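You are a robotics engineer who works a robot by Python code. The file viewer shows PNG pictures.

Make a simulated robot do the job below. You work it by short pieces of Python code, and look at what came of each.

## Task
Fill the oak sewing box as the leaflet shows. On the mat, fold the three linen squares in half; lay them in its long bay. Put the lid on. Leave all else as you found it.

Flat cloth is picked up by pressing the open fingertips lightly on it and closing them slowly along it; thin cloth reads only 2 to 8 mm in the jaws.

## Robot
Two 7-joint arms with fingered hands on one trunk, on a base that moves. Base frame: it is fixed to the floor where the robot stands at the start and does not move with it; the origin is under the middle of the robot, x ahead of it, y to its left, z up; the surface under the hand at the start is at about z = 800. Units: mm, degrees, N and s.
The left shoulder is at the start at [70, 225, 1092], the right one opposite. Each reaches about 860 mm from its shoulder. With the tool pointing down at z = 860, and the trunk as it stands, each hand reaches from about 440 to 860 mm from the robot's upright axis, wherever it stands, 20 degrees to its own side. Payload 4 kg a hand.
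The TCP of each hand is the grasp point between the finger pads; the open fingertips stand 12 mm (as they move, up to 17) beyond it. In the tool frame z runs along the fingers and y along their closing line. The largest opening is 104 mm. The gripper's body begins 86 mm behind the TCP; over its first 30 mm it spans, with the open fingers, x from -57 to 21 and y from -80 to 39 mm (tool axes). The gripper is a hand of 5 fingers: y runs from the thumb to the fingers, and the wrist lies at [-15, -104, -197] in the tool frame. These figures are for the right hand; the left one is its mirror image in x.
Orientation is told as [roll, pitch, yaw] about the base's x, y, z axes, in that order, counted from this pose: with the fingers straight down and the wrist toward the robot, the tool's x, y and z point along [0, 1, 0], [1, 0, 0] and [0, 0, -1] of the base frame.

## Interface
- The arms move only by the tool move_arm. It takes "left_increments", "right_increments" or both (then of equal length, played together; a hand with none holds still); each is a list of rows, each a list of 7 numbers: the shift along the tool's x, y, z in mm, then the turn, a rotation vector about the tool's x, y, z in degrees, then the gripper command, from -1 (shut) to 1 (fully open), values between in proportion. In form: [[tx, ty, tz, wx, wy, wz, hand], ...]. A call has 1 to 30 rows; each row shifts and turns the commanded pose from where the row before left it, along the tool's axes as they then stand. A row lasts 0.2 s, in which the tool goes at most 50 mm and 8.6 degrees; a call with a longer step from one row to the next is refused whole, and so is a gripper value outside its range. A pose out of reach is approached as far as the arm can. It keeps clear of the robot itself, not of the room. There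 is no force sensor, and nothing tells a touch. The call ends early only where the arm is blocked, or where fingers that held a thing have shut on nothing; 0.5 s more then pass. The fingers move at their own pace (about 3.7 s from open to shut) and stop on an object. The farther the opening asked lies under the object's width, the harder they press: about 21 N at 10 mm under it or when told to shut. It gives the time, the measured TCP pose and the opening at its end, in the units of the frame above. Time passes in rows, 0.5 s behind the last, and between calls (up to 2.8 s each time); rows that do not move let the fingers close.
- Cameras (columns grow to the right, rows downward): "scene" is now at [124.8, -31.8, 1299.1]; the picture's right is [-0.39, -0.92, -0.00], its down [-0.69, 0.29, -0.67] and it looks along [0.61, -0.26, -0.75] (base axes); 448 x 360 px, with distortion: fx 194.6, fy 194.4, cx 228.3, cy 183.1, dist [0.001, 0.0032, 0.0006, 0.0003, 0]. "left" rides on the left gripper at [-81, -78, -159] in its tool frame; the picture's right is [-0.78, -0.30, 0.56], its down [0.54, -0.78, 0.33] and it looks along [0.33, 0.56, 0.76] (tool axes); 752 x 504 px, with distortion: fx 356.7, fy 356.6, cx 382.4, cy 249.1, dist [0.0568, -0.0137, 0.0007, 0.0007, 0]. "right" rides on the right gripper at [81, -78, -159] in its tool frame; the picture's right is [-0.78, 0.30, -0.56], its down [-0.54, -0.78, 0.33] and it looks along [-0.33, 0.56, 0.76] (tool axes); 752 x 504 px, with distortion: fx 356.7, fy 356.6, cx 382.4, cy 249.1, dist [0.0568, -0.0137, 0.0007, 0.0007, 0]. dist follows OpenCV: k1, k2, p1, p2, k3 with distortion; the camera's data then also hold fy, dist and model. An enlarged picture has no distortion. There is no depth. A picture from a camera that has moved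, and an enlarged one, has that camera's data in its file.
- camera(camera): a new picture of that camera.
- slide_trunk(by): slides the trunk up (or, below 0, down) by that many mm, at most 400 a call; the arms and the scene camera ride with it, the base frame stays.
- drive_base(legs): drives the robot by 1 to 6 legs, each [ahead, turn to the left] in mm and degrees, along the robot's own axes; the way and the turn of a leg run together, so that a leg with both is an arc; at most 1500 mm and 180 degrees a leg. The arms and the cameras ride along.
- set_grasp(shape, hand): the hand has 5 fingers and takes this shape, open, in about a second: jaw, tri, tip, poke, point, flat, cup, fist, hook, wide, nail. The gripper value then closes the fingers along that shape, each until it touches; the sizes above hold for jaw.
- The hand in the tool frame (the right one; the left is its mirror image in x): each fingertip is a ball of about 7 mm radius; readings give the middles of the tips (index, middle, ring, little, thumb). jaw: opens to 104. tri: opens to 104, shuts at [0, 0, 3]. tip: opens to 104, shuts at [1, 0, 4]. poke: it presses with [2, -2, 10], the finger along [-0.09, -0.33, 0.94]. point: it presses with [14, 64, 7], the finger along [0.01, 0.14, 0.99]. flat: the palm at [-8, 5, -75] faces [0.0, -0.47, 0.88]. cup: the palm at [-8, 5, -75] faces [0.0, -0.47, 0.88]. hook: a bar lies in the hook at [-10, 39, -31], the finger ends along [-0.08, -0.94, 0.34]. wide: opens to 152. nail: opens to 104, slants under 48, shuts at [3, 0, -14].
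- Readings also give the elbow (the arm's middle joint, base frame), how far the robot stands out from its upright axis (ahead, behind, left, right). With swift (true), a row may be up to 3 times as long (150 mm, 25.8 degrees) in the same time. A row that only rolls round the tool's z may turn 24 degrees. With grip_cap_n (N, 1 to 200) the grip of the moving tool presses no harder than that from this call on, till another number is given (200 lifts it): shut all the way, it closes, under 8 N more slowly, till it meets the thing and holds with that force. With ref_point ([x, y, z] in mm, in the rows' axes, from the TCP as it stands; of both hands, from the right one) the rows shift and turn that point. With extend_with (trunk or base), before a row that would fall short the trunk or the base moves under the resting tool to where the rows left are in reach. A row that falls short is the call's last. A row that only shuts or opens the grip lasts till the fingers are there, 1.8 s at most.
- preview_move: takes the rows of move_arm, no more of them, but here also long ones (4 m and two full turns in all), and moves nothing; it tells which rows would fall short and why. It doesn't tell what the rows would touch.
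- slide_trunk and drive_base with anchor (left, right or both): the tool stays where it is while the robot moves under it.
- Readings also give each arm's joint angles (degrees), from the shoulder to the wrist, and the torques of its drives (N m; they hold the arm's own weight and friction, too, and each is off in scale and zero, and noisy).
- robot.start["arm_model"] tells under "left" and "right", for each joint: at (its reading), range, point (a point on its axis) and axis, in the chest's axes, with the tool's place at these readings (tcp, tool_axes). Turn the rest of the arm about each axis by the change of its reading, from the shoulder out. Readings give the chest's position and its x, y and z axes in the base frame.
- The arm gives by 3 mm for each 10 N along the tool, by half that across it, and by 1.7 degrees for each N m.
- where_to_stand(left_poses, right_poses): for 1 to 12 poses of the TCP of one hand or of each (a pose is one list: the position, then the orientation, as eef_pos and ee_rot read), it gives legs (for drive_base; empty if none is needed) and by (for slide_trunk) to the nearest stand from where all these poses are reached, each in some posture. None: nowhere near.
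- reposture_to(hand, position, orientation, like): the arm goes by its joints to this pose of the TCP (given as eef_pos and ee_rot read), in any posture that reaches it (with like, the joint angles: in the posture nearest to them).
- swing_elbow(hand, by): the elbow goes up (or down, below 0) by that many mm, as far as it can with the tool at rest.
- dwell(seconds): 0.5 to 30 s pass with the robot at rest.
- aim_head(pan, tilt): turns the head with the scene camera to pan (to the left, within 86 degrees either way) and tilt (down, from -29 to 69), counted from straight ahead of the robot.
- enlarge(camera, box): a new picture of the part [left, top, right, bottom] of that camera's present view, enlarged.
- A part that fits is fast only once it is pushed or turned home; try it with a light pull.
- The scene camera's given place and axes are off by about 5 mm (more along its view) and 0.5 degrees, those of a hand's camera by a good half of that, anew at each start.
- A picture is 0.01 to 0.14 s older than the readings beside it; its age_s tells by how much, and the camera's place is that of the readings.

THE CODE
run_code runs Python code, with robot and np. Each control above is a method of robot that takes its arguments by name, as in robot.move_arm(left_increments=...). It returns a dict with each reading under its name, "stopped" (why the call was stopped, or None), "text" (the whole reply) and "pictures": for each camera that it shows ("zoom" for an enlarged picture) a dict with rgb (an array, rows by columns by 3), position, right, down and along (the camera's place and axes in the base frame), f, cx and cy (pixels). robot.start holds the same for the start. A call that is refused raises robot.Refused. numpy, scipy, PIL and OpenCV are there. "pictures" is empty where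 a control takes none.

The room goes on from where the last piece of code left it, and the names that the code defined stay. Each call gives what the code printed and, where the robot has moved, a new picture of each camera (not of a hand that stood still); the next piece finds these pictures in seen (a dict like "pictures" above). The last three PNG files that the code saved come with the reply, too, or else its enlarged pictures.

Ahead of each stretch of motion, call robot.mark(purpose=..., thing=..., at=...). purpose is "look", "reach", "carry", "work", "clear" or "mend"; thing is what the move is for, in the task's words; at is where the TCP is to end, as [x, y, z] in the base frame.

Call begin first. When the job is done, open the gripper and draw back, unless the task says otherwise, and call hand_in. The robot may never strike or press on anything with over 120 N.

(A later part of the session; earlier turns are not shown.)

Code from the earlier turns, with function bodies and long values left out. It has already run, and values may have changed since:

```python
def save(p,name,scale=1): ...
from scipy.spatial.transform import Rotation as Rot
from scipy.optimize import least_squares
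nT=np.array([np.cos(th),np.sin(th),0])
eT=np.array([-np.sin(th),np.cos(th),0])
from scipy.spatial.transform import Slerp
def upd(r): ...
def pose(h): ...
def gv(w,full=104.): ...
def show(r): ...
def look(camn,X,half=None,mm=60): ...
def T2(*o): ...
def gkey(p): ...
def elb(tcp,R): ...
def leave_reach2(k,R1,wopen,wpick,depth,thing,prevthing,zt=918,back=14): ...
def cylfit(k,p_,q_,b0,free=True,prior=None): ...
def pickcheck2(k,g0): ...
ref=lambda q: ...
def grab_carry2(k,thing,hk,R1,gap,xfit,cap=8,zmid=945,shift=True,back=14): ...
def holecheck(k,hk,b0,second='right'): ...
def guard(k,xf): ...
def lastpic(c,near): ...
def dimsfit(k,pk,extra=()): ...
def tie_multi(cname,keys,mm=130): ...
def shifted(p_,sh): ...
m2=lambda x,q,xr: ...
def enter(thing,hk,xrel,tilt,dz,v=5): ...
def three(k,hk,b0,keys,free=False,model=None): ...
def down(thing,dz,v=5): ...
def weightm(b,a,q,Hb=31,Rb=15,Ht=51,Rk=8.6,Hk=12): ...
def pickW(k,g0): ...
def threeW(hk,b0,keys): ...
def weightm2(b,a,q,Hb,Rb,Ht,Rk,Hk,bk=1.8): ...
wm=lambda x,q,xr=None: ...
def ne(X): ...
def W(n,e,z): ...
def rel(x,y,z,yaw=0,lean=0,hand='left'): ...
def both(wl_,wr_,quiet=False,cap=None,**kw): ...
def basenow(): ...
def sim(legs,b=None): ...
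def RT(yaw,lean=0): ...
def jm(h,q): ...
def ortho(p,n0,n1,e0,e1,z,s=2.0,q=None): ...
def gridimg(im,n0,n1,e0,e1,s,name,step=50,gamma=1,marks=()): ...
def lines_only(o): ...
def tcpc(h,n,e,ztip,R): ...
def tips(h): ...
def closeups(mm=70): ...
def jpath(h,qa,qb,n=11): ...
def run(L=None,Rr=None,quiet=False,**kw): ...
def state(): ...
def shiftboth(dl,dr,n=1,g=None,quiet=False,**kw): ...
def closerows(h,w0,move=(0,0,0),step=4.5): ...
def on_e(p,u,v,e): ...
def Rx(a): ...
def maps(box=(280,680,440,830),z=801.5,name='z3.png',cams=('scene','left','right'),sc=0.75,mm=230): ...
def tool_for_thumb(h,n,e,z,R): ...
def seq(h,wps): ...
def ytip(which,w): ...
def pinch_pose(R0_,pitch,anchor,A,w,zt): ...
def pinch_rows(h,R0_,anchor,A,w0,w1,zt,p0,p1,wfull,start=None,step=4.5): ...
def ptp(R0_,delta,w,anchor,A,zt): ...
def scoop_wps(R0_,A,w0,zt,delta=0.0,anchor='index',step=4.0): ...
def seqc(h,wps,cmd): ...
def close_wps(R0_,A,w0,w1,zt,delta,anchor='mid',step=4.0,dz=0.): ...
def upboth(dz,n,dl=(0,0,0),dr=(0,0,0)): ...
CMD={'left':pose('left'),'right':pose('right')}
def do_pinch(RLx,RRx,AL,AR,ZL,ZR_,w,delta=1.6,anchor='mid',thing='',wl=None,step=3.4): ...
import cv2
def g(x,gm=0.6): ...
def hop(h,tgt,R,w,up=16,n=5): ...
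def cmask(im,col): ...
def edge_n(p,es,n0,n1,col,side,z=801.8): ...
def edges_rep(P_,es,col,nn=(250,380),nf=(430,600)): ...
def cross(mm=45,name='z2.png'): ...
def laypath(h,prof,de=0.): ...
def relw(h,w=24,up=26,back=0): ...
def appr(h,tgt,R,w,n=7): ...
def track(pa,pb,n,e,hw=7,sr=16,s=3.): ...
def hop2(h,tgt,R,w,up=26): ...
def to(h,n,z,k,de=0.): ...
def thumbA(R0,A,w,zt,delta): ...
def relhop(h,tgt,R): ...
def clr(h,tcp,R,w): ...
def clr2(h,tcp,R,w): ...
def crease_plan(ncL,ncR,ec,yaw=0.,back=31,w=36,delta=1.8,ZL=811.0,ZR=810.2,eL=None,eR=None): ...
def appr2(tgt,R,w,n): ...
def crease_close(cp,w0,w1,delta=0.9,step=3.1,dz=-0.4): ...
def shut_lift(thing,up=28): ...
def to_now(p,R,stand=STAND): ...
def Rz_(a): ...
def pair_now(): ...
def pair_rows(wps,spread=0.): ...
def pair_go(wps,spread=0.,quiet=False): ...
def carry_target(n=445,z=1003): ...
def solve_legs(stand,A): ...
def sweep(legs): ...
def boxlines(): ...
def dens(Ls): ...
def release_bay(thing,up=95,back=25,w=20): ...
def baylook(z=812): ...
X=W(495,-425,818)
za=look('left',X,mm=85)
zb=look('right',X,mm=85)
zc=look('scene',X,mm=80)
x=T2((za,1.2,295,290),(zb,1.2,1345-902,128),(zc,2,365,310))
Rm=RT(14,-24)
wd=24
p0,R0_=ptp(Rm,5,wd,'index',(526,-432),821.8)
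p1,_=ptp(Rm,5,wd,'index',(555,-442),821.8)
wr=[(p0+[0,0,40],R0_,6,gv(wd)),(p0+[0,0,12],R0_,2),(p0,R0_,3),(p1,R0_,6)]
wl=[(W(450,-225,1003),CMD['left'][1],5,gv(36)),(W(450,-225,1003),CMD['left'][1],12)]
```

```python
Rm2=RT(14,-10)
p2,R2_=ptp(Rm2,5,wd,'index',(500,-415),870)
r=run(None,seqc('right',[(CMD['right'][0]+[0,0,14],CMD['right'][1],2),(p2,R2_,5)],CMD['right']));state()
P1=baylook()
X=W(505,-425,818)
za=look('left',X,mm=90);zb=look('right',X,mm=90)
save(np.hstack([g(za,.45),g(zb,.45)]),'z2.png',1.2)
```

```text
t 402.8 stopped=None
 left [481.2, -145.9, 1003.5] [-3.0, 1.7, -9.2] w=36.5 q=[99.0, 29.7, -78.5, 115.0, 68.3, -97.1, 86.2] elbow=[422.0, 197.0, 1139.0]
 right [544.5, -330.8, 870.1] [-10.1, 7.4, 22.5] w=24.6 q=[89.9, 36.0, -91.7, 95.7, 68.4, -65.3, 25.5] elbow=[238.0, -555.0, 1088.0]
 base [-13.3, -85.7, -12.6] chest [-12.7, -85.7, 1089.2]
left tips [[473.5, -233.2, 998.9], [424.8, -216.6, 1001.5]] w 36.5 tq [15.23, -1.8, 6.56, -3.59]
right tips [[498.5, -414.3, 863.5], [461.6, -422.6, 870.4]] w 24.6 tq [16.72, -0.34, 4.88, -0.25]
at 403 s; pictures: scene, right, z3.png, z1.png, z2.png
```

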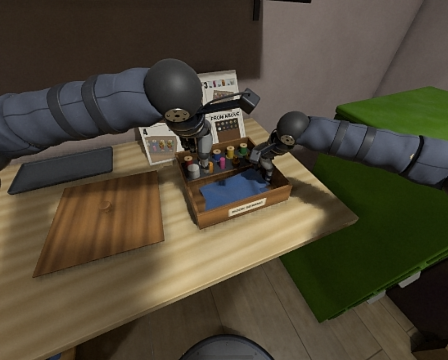

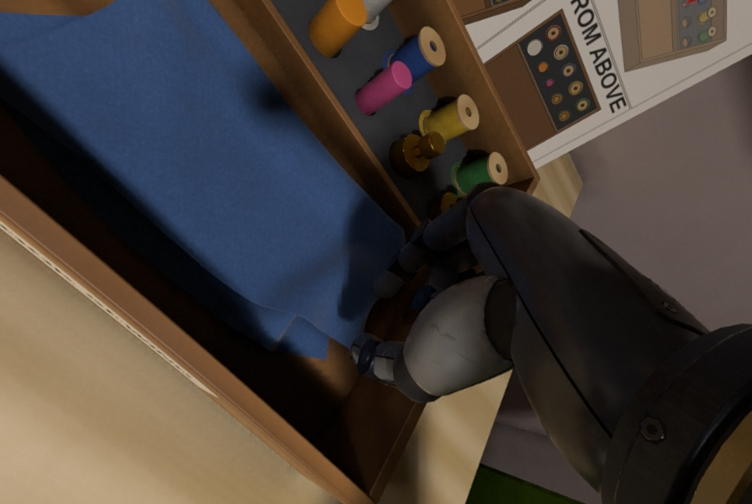

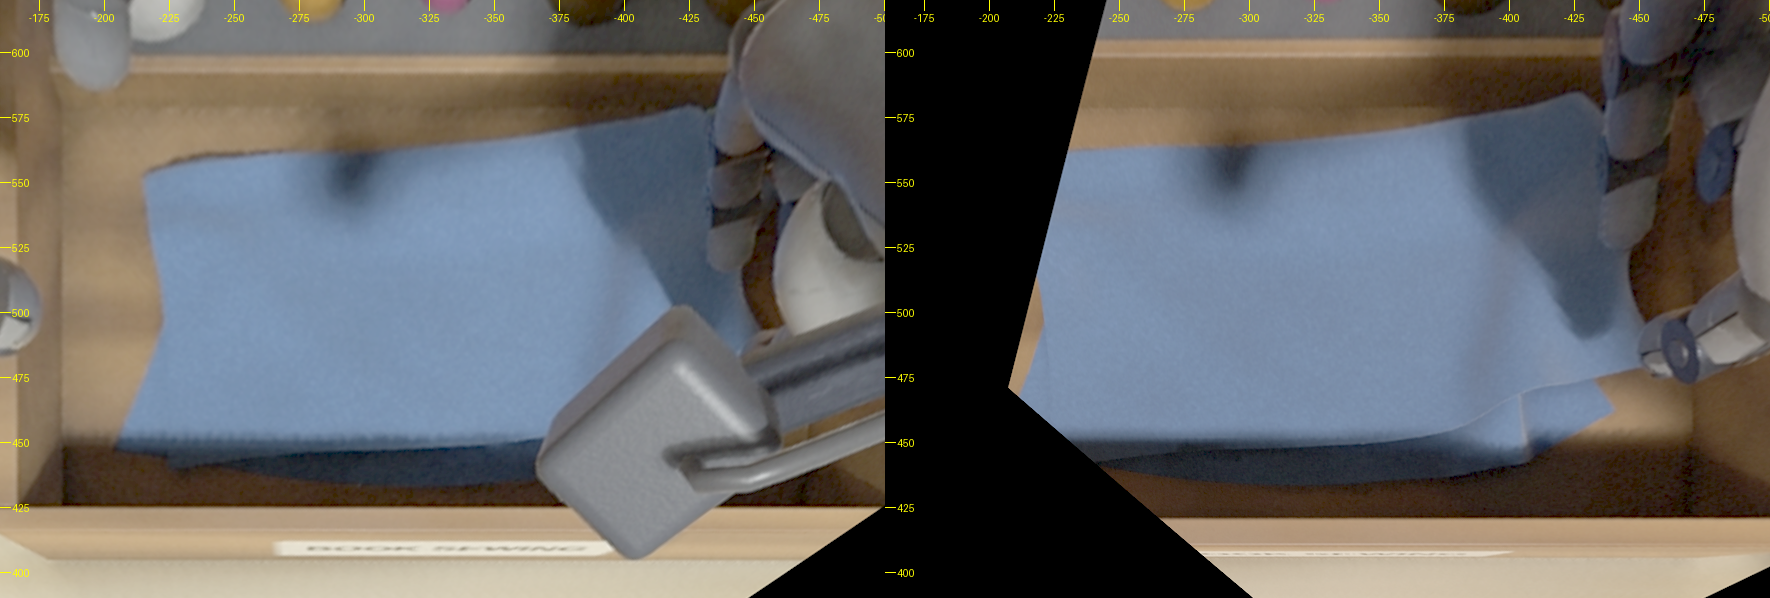

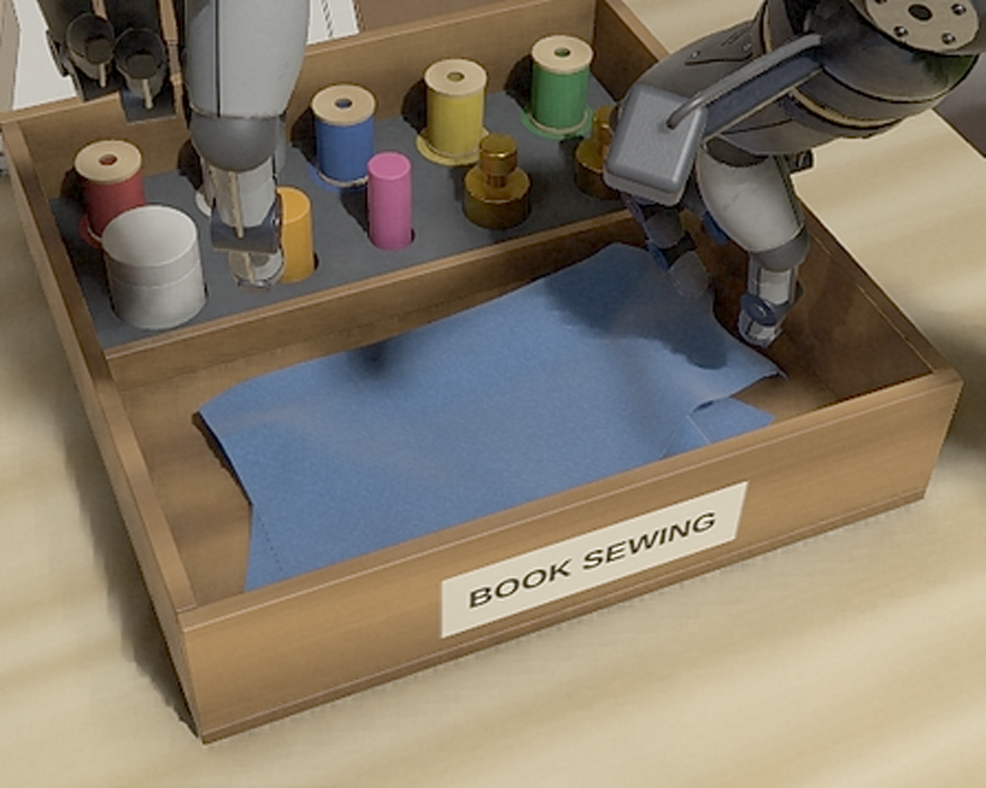

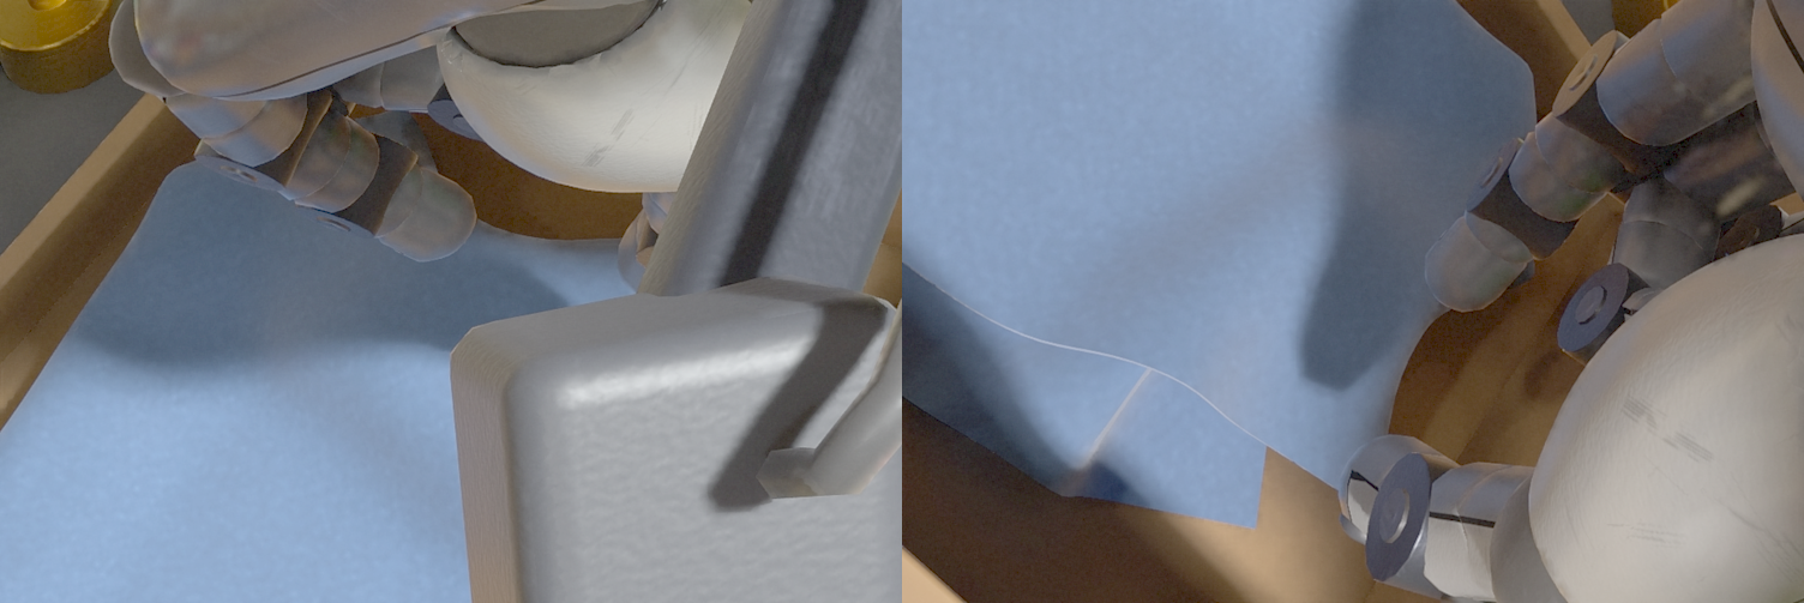

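```python
p3,R3_=ptp(Rm2,5,wd,'index',(507,-392),822.8);p4=p3-21*nT+12*eT
print(clr2('right',p3,R3_,24),clr2('right',p4,R3_,24))
robot.mark(purpose="mend", thing="blue linen square: bring its corners together", at=p4.tolist())
r=run(None,seqc('right',[(p3+[0,0,14],R3_,3),(p3,R3_,3),(p4,R3_,5)],CMD['right']));state()
robot.mark(purpose="clear", thing="blue linen square", at=W(470,-428,1000).tolist())
r=run(None,seqc('right',[(p4+[0,0,16],R3_,2),(W(470,-405,905),RT(15,-4),3,gv(30)),(W(465,-428,1000),RT(15,0),3,gv(36))],CMD['right']));state()
P1=baylook()
```

```text
((77.1, 'W1', 16), []) ((98.8, 'Pk', 4), [('near', 18, 11)])
t 405.4 stopped=None
 left [480.9, -146.2, 1003.7] [-3.0, 1.7, -9.2] w=36.5 q=[99.0, 29.7, -78.5, 115.0, 68.3, -97.1, 86.2] elbow=[422.0, 197.0, 1139.0]
 right [524.5, -299.3, 822.9] [-10.1, 7.4, 22.5] w=24.6 q=[84.9, 34.0, -93.4, 99.8, 60.2, -64.4, 33.8] elbow=[245.0, -547.0, 1063.0]
 base [-13.3, -85.7, -12.6] chest [-13.1, -85.9, 1089.2]
left tips [[473.1, -233.5, 999.1], [424.5, -216.9, 1001.7]] w 36.5 tq [14.84, -1.39, 6.4, -3.4]
right tips [[484.1, -379.9, 816.3], [447.2, -388.2, 823.2]] w 24.6 tq [15.88, -0.13, 4.62, 0.21]
t 408.0 stopped=None
 left [481.0, -146.1, 1003.7] [-3.0, 1.7, -9.2] w=36.5 q=[99.0, 29.7, -78.5, 115.0, 68.3, -97.1, 86.2] elbow=[422.0, 197.0, 1140.0]
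 right [530.5, -342.8, 999.6] [-0.2, 0.0, 24.7] w=35.1 q=[96.7, 43.6, -80.4, 96.6, 85.6, -68.1, 17.6] elbow=[203.0, -584.0, 1122.0]
 base [-13.3, -85.7, -12.6] chest [-12.9, -85.8, 1089.5]
left tips [[473.3, -233.4, 999.1], [424.6, -216.8, 1001.7]] w 36.5 tq [14.73, -1.41, 6.37, -3.42]
right tips [[489.4, -421.6, 996.1], [440.2, -434.3, 996.2]] w 35.1 tq [15.68, -0.44, 4.7, -0.5]
at 408 s; pictures: scene, right, z3.png, z1.png
```

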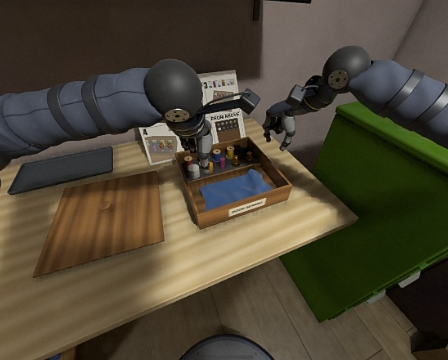

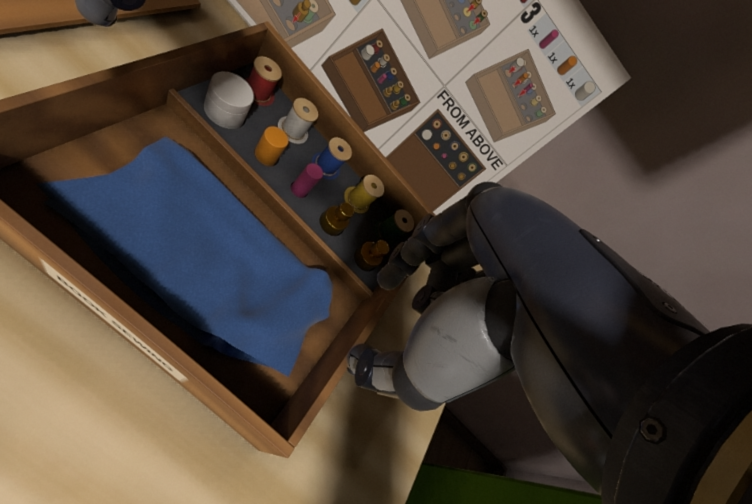

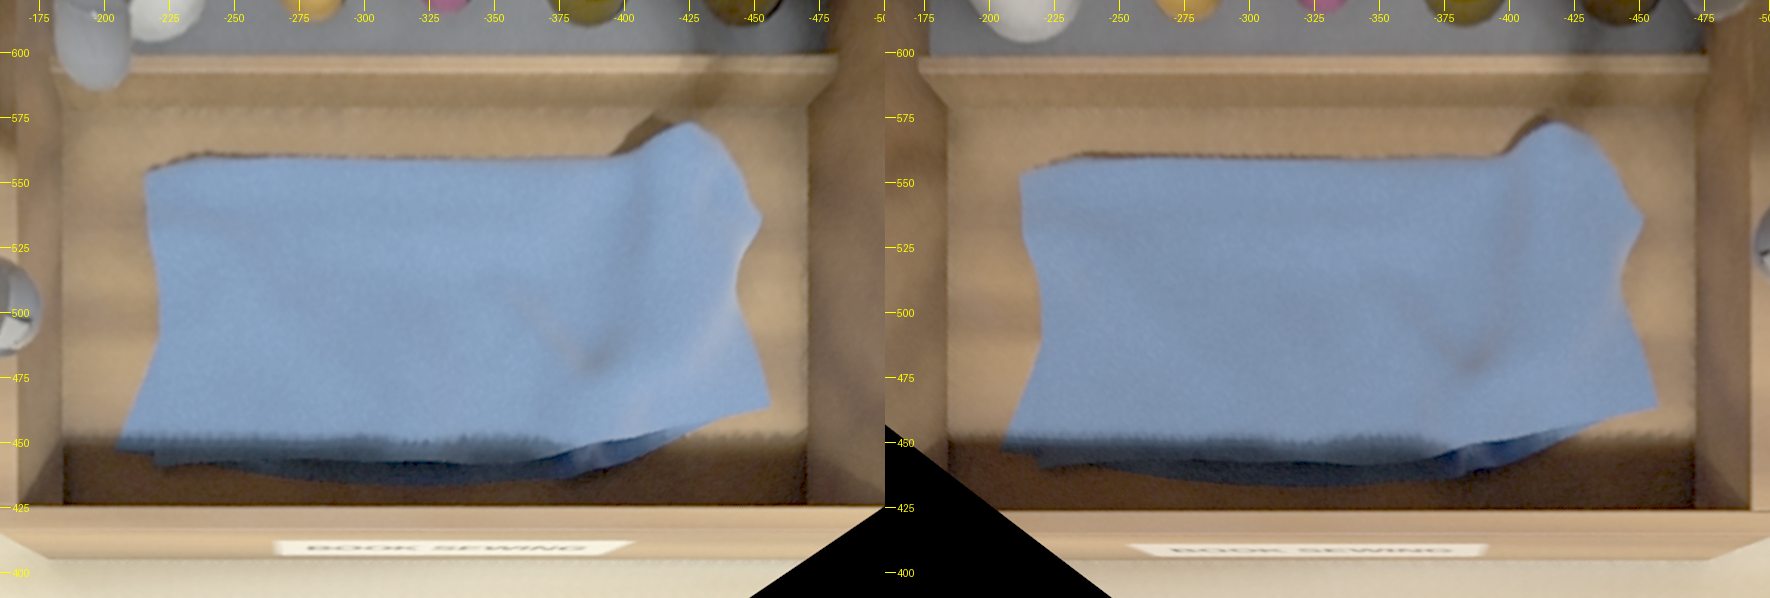

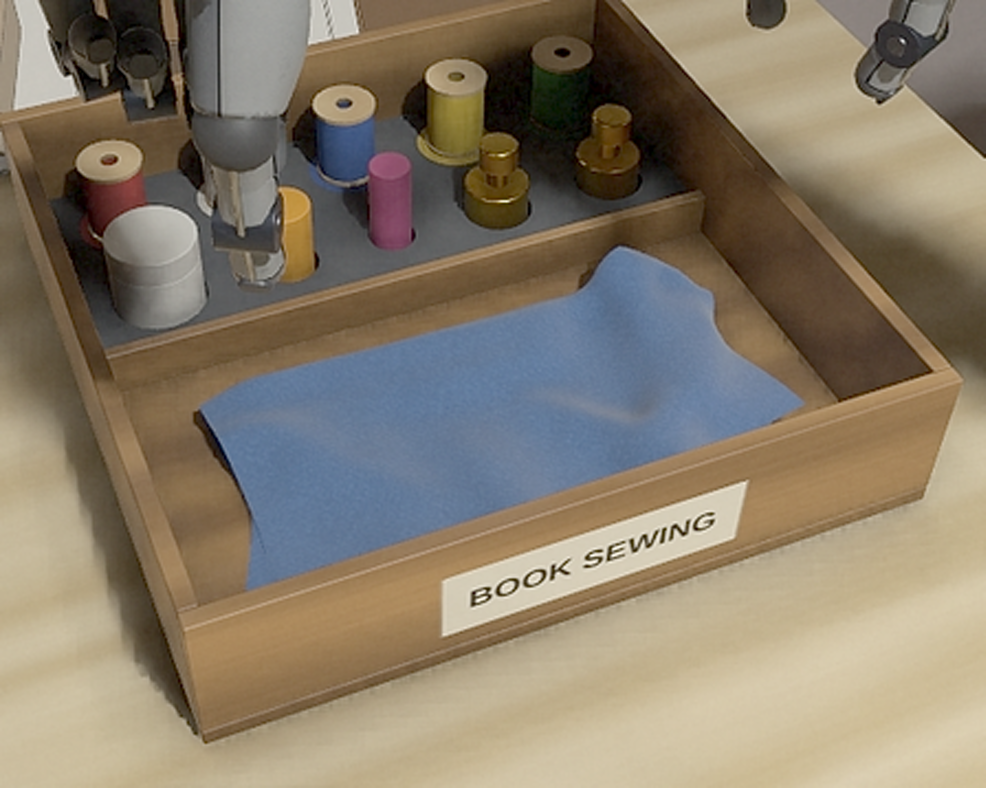

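```python
def solve_back(stand,A=-230):
    def f(x):
        (bx,by,bh),_=sim([[A,x[0]],[x[1],0],[0,x[2]]]);q=ne([bx,by,0]);return [q[0]-stand[0],q[1]-stand[1],(bh-9.7-stand[2])*5]
    x=least_squares(f,[-72,-750,95]).x
    return [[A,float(round(x[0],1))],[float(round(x[1])),0],[0,float(round(x[2],1))]]
legs=solve_back((-70,905,0));print(legs,sim(legs)[1]);sweep(legs)
robot.mark(purpose="reach", thing="cream linen square, crease", at=W(500,1007,812).tolist())
r=robot.drive_base(legs=legs);upd(r);show(r);state()
CMD['left']=pose('left');CMD['right']=pose('right');print(ne(np.array(basenow())*[1,1,0]),basenow()[2]-9.7)
B=(340,600,750,1080)
P0=maps(box=B,z=808,sc=0.9)
```

```text
[[-230, -72.5], [-807.0, 0], [0, 94.9]] [(-139.0, 101.0, -94.9), (-69.0, 905.0, -94.9), (-69.0, 905.0, -0.0)]
left tcp n -132..429 e min -426 at n 27 e max 955 z 1004
left elbow n 200..451 e min -291 at n 200 e max 1277 z 1140
left knuckle n -130..475 e min -470 at n 43 e max 961 z 1062
right tcp n -320..517 e min -579 at n 38 e max 774 z 1000
right elbow n -603..251 e min -612 at n 58 e max 624 z 1122
right knuckle n -295..553 e min -599 at n 36 e max 802 z 1060
base n -140..-38 e min -78 at n -38 e max 905 z 0
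t 419.4 stopped=None
 left [254.3, 1022.1, 1003.6] [-3.0, 1.7, 14.1] w=36.5 q=[98.8, 29.7, -78.4, 114.9, 68.2, -97.1, 86.1] elbow=[64.0, 1313.0, 1139.0]
 right [376.8, 860.9, 998.8] [0.0, 0.2, 48.1] w=35.1 q=[96.5, 43.5, -80.3, 96.5, 85.9, -68.3, 17.5] elbow=[172.0, 510.0, 1122.0]
 base [-222.7, 880.3, 10.5] chest [-223.5, 881.7, 1089.5]
left tips [[448.0, 966.4, 999.0], [396.7, 962.4, 1001.6]] w 36.5 tq [14.74, -1.88, 6.35, -3.69]
right tips [[536.5, 799.9, 995.2], [496.3, 768.8, 995.5]] w 35.1 tq [15.24, -0.06, 4.85, -0.38]
[-71.7 906.8   0. ] 0.9143758567174309
at 419 s; pictures: scene, right, left, z3.png
```

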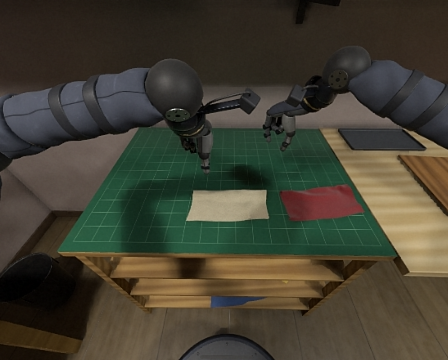

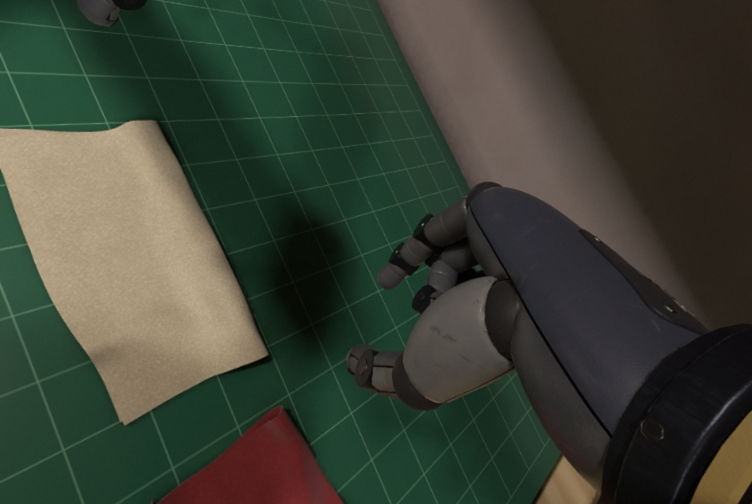

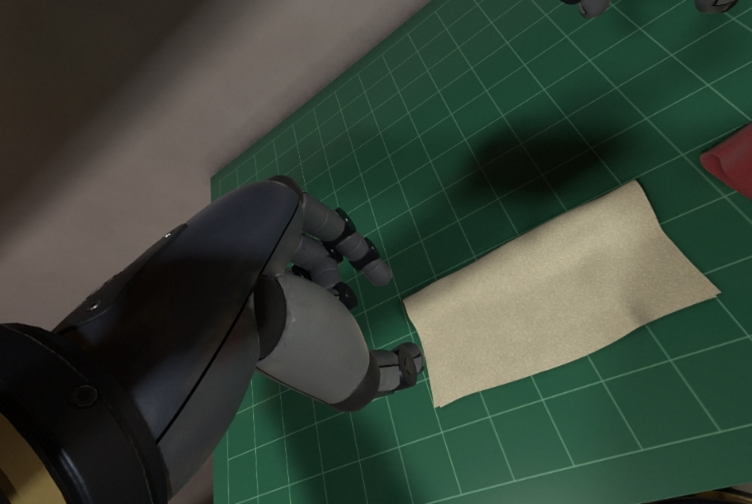

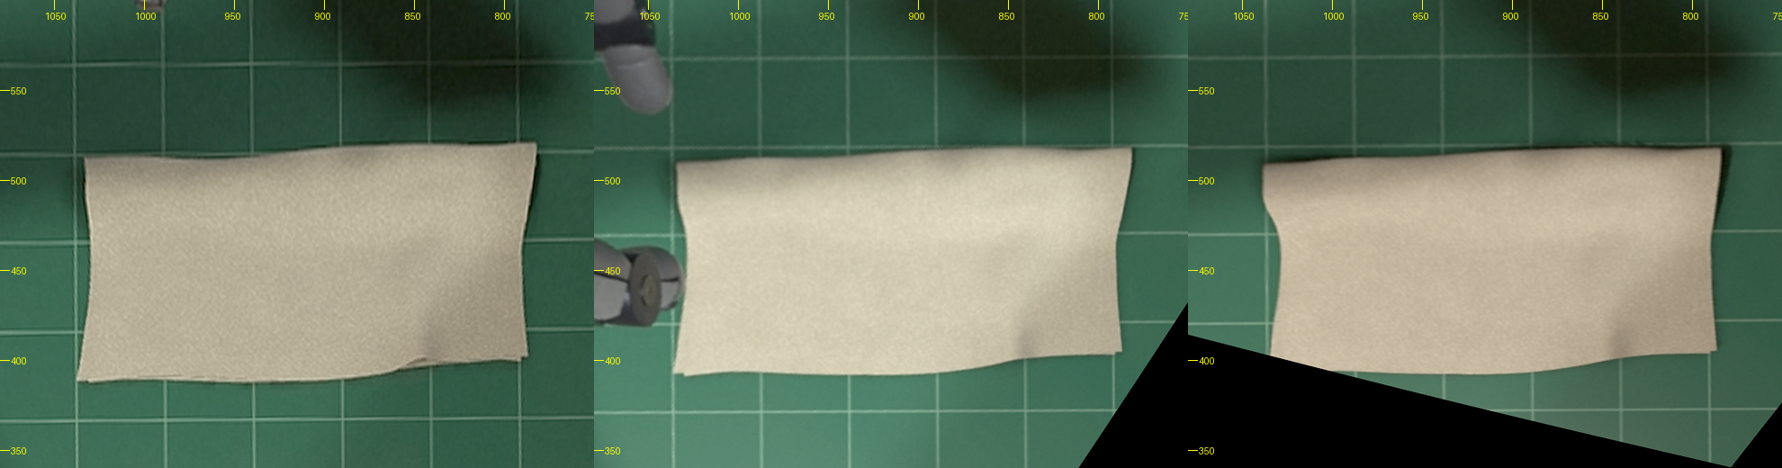

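```python
def crease_plan(ncL,ncR,eL,eR,yaw=0.,back=32,w=38,delta=1.3,ZL=810.8,ZR=810.0,toe=15,lean=0):
    RL_=RT(yaw-toe,-lean);RR_=RT(yaw+toe,lean);sy,cy=np.sin(np.radians(yaw)),np.cos(np.radians(yaw))
    TL=(ncL-back*cy,eL-back*sy+2);TR=(ncR-back*cy,eR-back*sy-2)
    return dict(RL=RL_,RR=RR_,TL=TL,TR=TR,w=w,delta=delta,ZL=ZL,ZR=ZR,L=ptp(RL_,delta,w,'thumb',TL,ZL),R=ptp(RR_,delta,w,'thumb',TR,ZR))
def crease_close(cp,w1=15,delta=0.8,n=8,dz=-0.3,wend=3):
    """the fingers run ahead of their command on contact, so the hand goes back as for the real opening"""
    o={}
    for h,k in(('left','L'),('right','R')):
        wp=[]
        for i in range(1,n+1):
            wc=cp['w']+(w1-cp['w'])*i/n;wr_=wc-(w1-wend)*(i/n)**1.5
            p,R=ptp(cp['R'+k],delta*min(1,(wr_+14.3)/30),wr_,'thumb',cp['T'+k],cp['Z'+k]+dz);wp.append((p,R,1,gv(wc)))
        o[h]=seqc(h,wp,CMD[h])
    r=run(o['left'],o['right']);state()
    if r['stopped']: CMD['left']=pose('left');CMD['right']=pose('right')
    return r
cp=crease_plan(511,517,1008,809.5,yaw=1.75)
def appr3(tgt,R,w,n): return [(tgt+[0,0,45],R,n,gv(w)),(tgt+[0,0,11],R,3),(tgt,R,3)]
robot.mark(purpose="reach", thing="cream linen square, crease", at=cp['L'][0].tolist())
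r=run(seqc('left',appr3(*cp['L'],cp['w'],7),CMD['left']),seqc('right',appr3(*cp['R'],cp['w'],7),CMD['right']));state()
robot.mark(purpose="work", thing="cream linen square: pinch the crease", at=cp['L'][0].tolist())
r=crease_close(cp)
P1=maps(box=B,z=803,sc=0.9);cr=cross(55)
```

```text
t 422.1 stopped=None
 left [329.3, 1072.8, 813.3] [0.0, 1.3, -3.6] w=38.1 q=[79.8, 35.7, -90.2, 102.0, 50.0, -65.5, 60.4] elbow=[42.0, 1340.0, 1039.0]
 right [366.4, 888.0, 812.2] [-0.2, 1.2, 26.6] w=37.0 q=[80.9, 38.1, -91.8, 102.0, 51.7, -62.4, 57.2] elbow=[185.0, 538.0, 1045.0]
 base [-222.7, 880.3, 10.5] chest [-223.9, 881.5, 1088.7]
left tips [[530.1, 995.8, 808.8], [479.8, 1007.9, 811.1]] w 38.1 tq [14.3, -1.14, 5.96, -1.44]
right tips [[535.8, 821.8, 806.6], [484.4, 804.9, 809.8]] w 37.0 tq [13.98, 0.02, 3.84, 0.81]
t 424.2 stopped=None
 left [311.8, 1074.2, 812.6] [-0.2, 1.2, -3.6] w=14.0 q=[79.1, 37.9, -90.0, 106.2, 48.7, -66.6, 62.3] elbow=[33.0, 1348.0, 1037.0]
 right [350.1, 880.3, 810.7] [0.2, 1.4, 26.6] w=13.5 q=[80.2, 40.3, -91.6, 106.1, 50.7, -63.2, 59.0] elbow=[179.0, 526.0, 1043.0]
 base [-222.7, 880.3, 10.5] chest [-223.7, 881.6, 1088.6]
left tips [[500.9, 1003.4, 809.6], [479.6, 1007.6, 811.2]] w 14.0 tq [12.96, -0.26, 5.3, -1.13]
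right tips [[501.2, 812.4, 808.6], [486.4, 807.3, 809.7]] w 13.5 tq [14.79, 0.69, 4.11, 1.14]
at 425 s; pictures: scene, right, left, z3.png, z2.png
```

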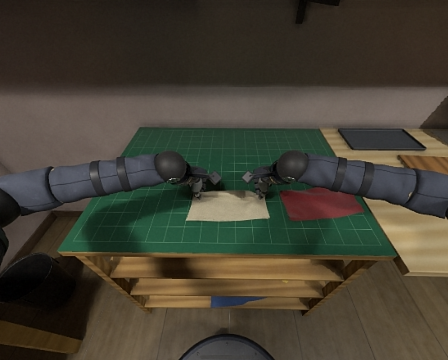

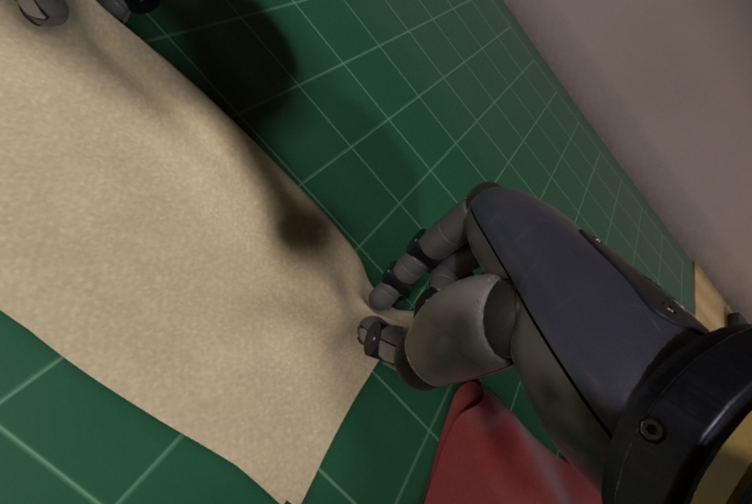

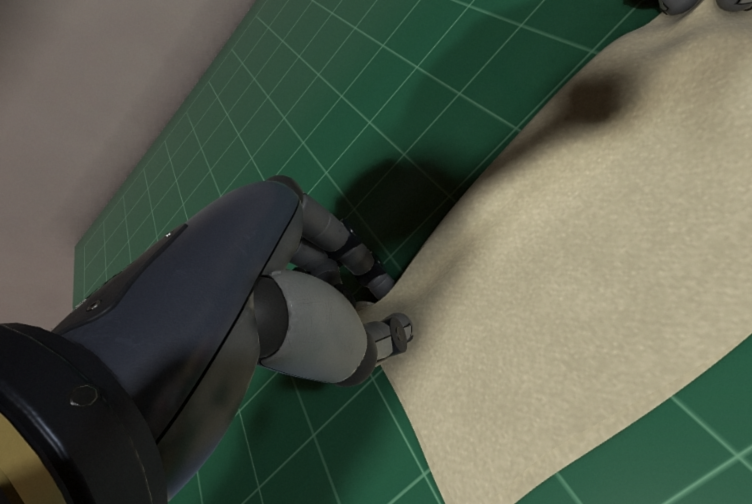

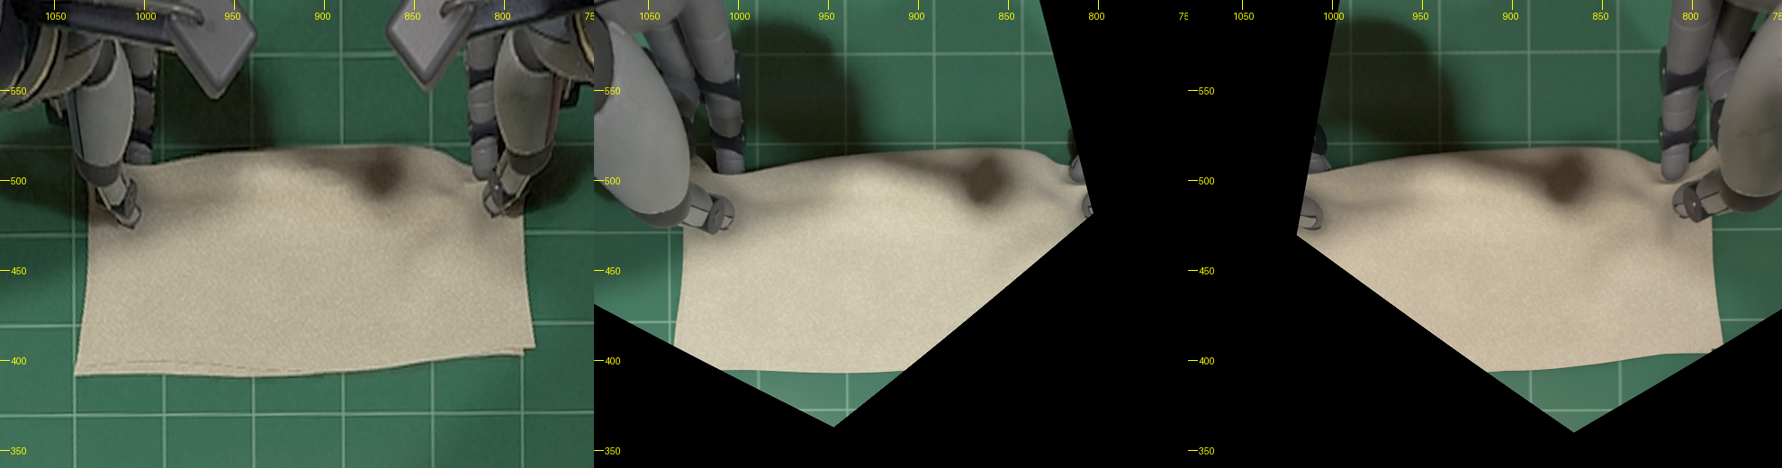

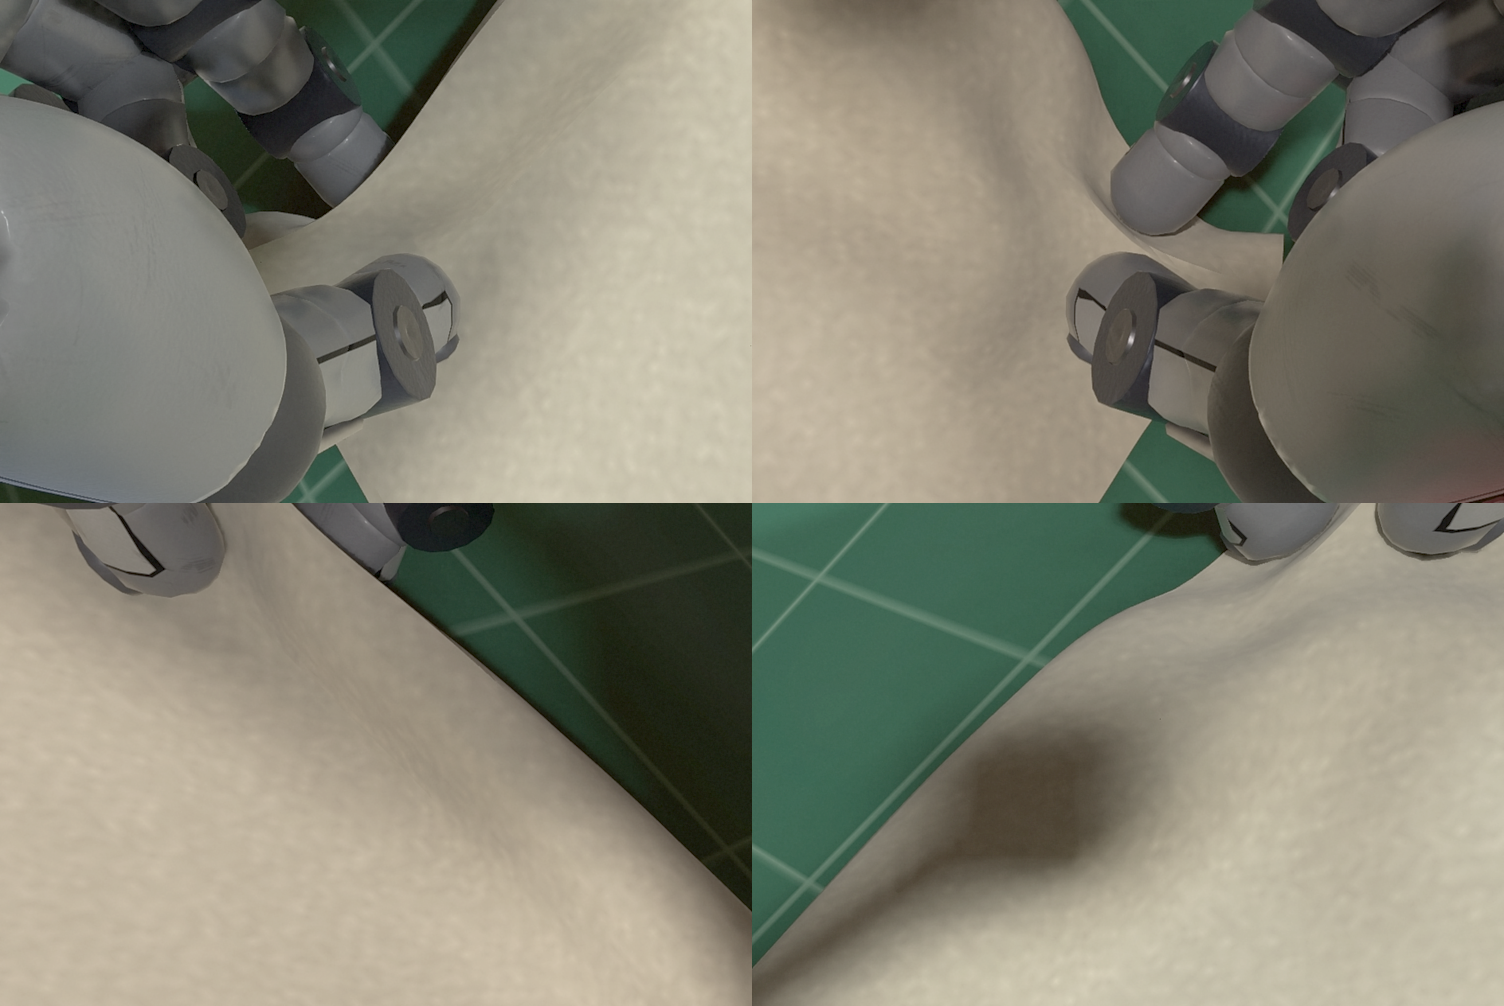

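```python
robot.mark(purpose="mend", thing="cream linen square: take the crease again with the right hand", at=cp['R'][0].tolist())
pR,RR_=CMD['right']
r=run(None,seqc('right',[(pR+[0,0,7],RR_,1),(pR+[0,0,16]+6*nT,RR_,2,gv(28)),(cp['R'][0]+[0,0,30],cp['R'][1],3,gv(42))],CMD['right']));state()
P1=maps(box=B,z=808,sc=0.9)
X=W(505,805,808);za=look('left',X,mm=55);zb=look('right',X,mm=55);zc=look('scene',X,mm=60)
save(np.hstack([cv2.resize(g(x,.7),(660,441) if x is not zc else (552,441)) for x in (za,zb,zc)]),'z2.png',1.0)
```

```text
t 426.5 stopped=None
 left [311.3, 1073.9, 813.2] [-0.2, 1.2, -3.7] w=11.9 q=[79.1, 37.9, -90.0, 106.3, 48.7, -66.5, 62.3] elbow=[33.0, 1348.0, 1038.0]
 right [365.7, 887.6, 841.2] [0.3, 1.4, 26.6] w=41.6 q=[83.8, 38.7, -90.6, 103.0, 55.6, -64.3, 56.1] elbow=[185.0, 535.0, 1060.0]
 base [-222.7, 880.3, 10.5] chest [-224.0, 881.4, 1089.5]
left tips [[499.7, 1001.8, 809.2], [476.6, 1009.1, 812.0]] w 11.9 tq [13.38, 0.09, 4.94, -1.39]
right tips [[536.9, 821.9, 836.7], [481.9, 805.1, 838.3]] w 41.6 tq [16.31, 0.28, 4.91, 0.79]
at 427 s; pictures: scene, right, z3.png, z2.png
```

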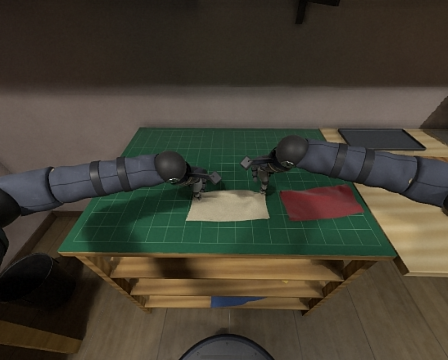

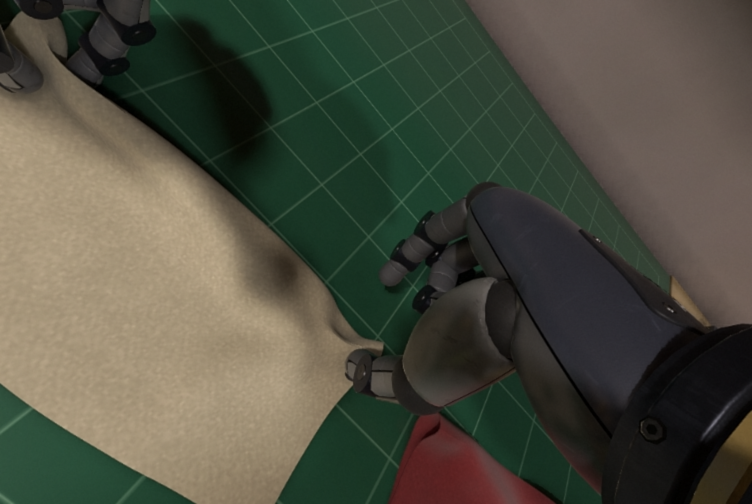

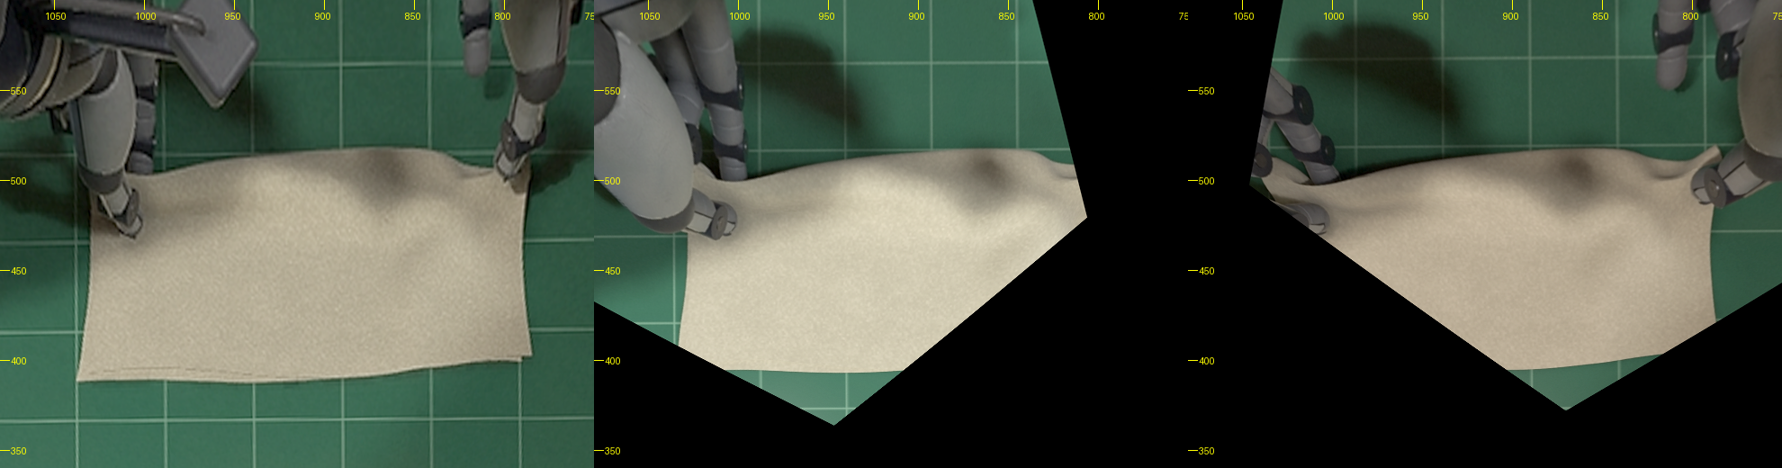

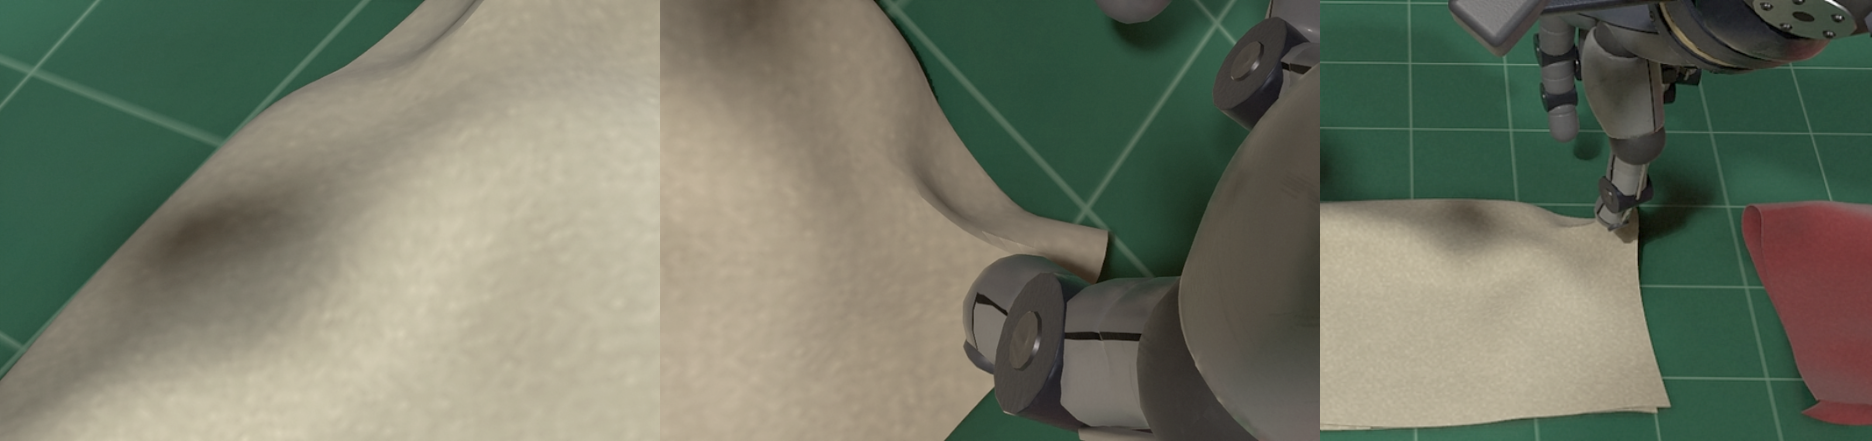

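```python
def thumb_push(h,R0,nI,e,Z,w0=37,delta=0.6,back=5,n=8,w1=15):
    """index stays just beyond the crease while the thumb comes up; e is where the pinch is to end"""
    yv=R0@[0,1,0];yv=np.array([yv@nT,yv@eT]);yv/=np.linalg.norm(yv)
    AI=np.array([nI,e+yv[1]*(7+back)])
    p0,R0_=ptp(R0,delta,w0,'index',AI,Z);pe,Re=ptp(R0,delta*.6,2,'index',AI-yv*back,Z-.3)
    down=[(p0+[0,0,11],R0_,2,gv(w0)),(p0,R0_,3)]
    cl=[(p0+(pe-p0)*min(1,i/(n-1.5)),Slerp([0,1],Rot.from_matrix([R0_,Re]))(i/n).as_matrix(),1,gv(w0+(w1-w0)*i/n)) for i in range(1,n+1)]
    return down,cl
dn,cl=thumb_push('right',cp['RR'],522,808.5,809.8,back=10)
r=run(None,seqc('right',dn+cl,CMD['right']));state()
P1=maps(box=B,z=803,sc=0.9);cr=cross(55)
```

```text
t 429.6 stopped=None
 left [311.1, 1073.9, 813.3] [-0.2, 1.2, -3.7] w=11.9 q=[79.0, 37.9, -90.0, 106.3, 48.6, -66.5, 62.3] elbow=[33.0, 1348.0, 1038.0]
 right [361.3, 881.8, 811.3] [0.1, 0.9, 26.6] w=12.7 q=[80.3, 39.6, -91.5, 103.8, 50.9, -62.0, 57.7] elbow=[181.0, 530.0, 1044.0]
 base [-222.7, 880.3, 10.5] chest [-224.3, 881.4, 1089.5]
left tips [[499.5, 1001.8, 809.3], [476.4, 1009.1, 812.1]] w 11.9 tq [13.44, -0.5, 5.02, -1.7]
right tips [[511.1, 813.0, 808.4], [494.9, 806.1, 809.3]] w 12.7 tq [15.2, 0.26, 4.16, 0.57]
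at 430 s; pictures: scene, right, z3.png, z2.png
```

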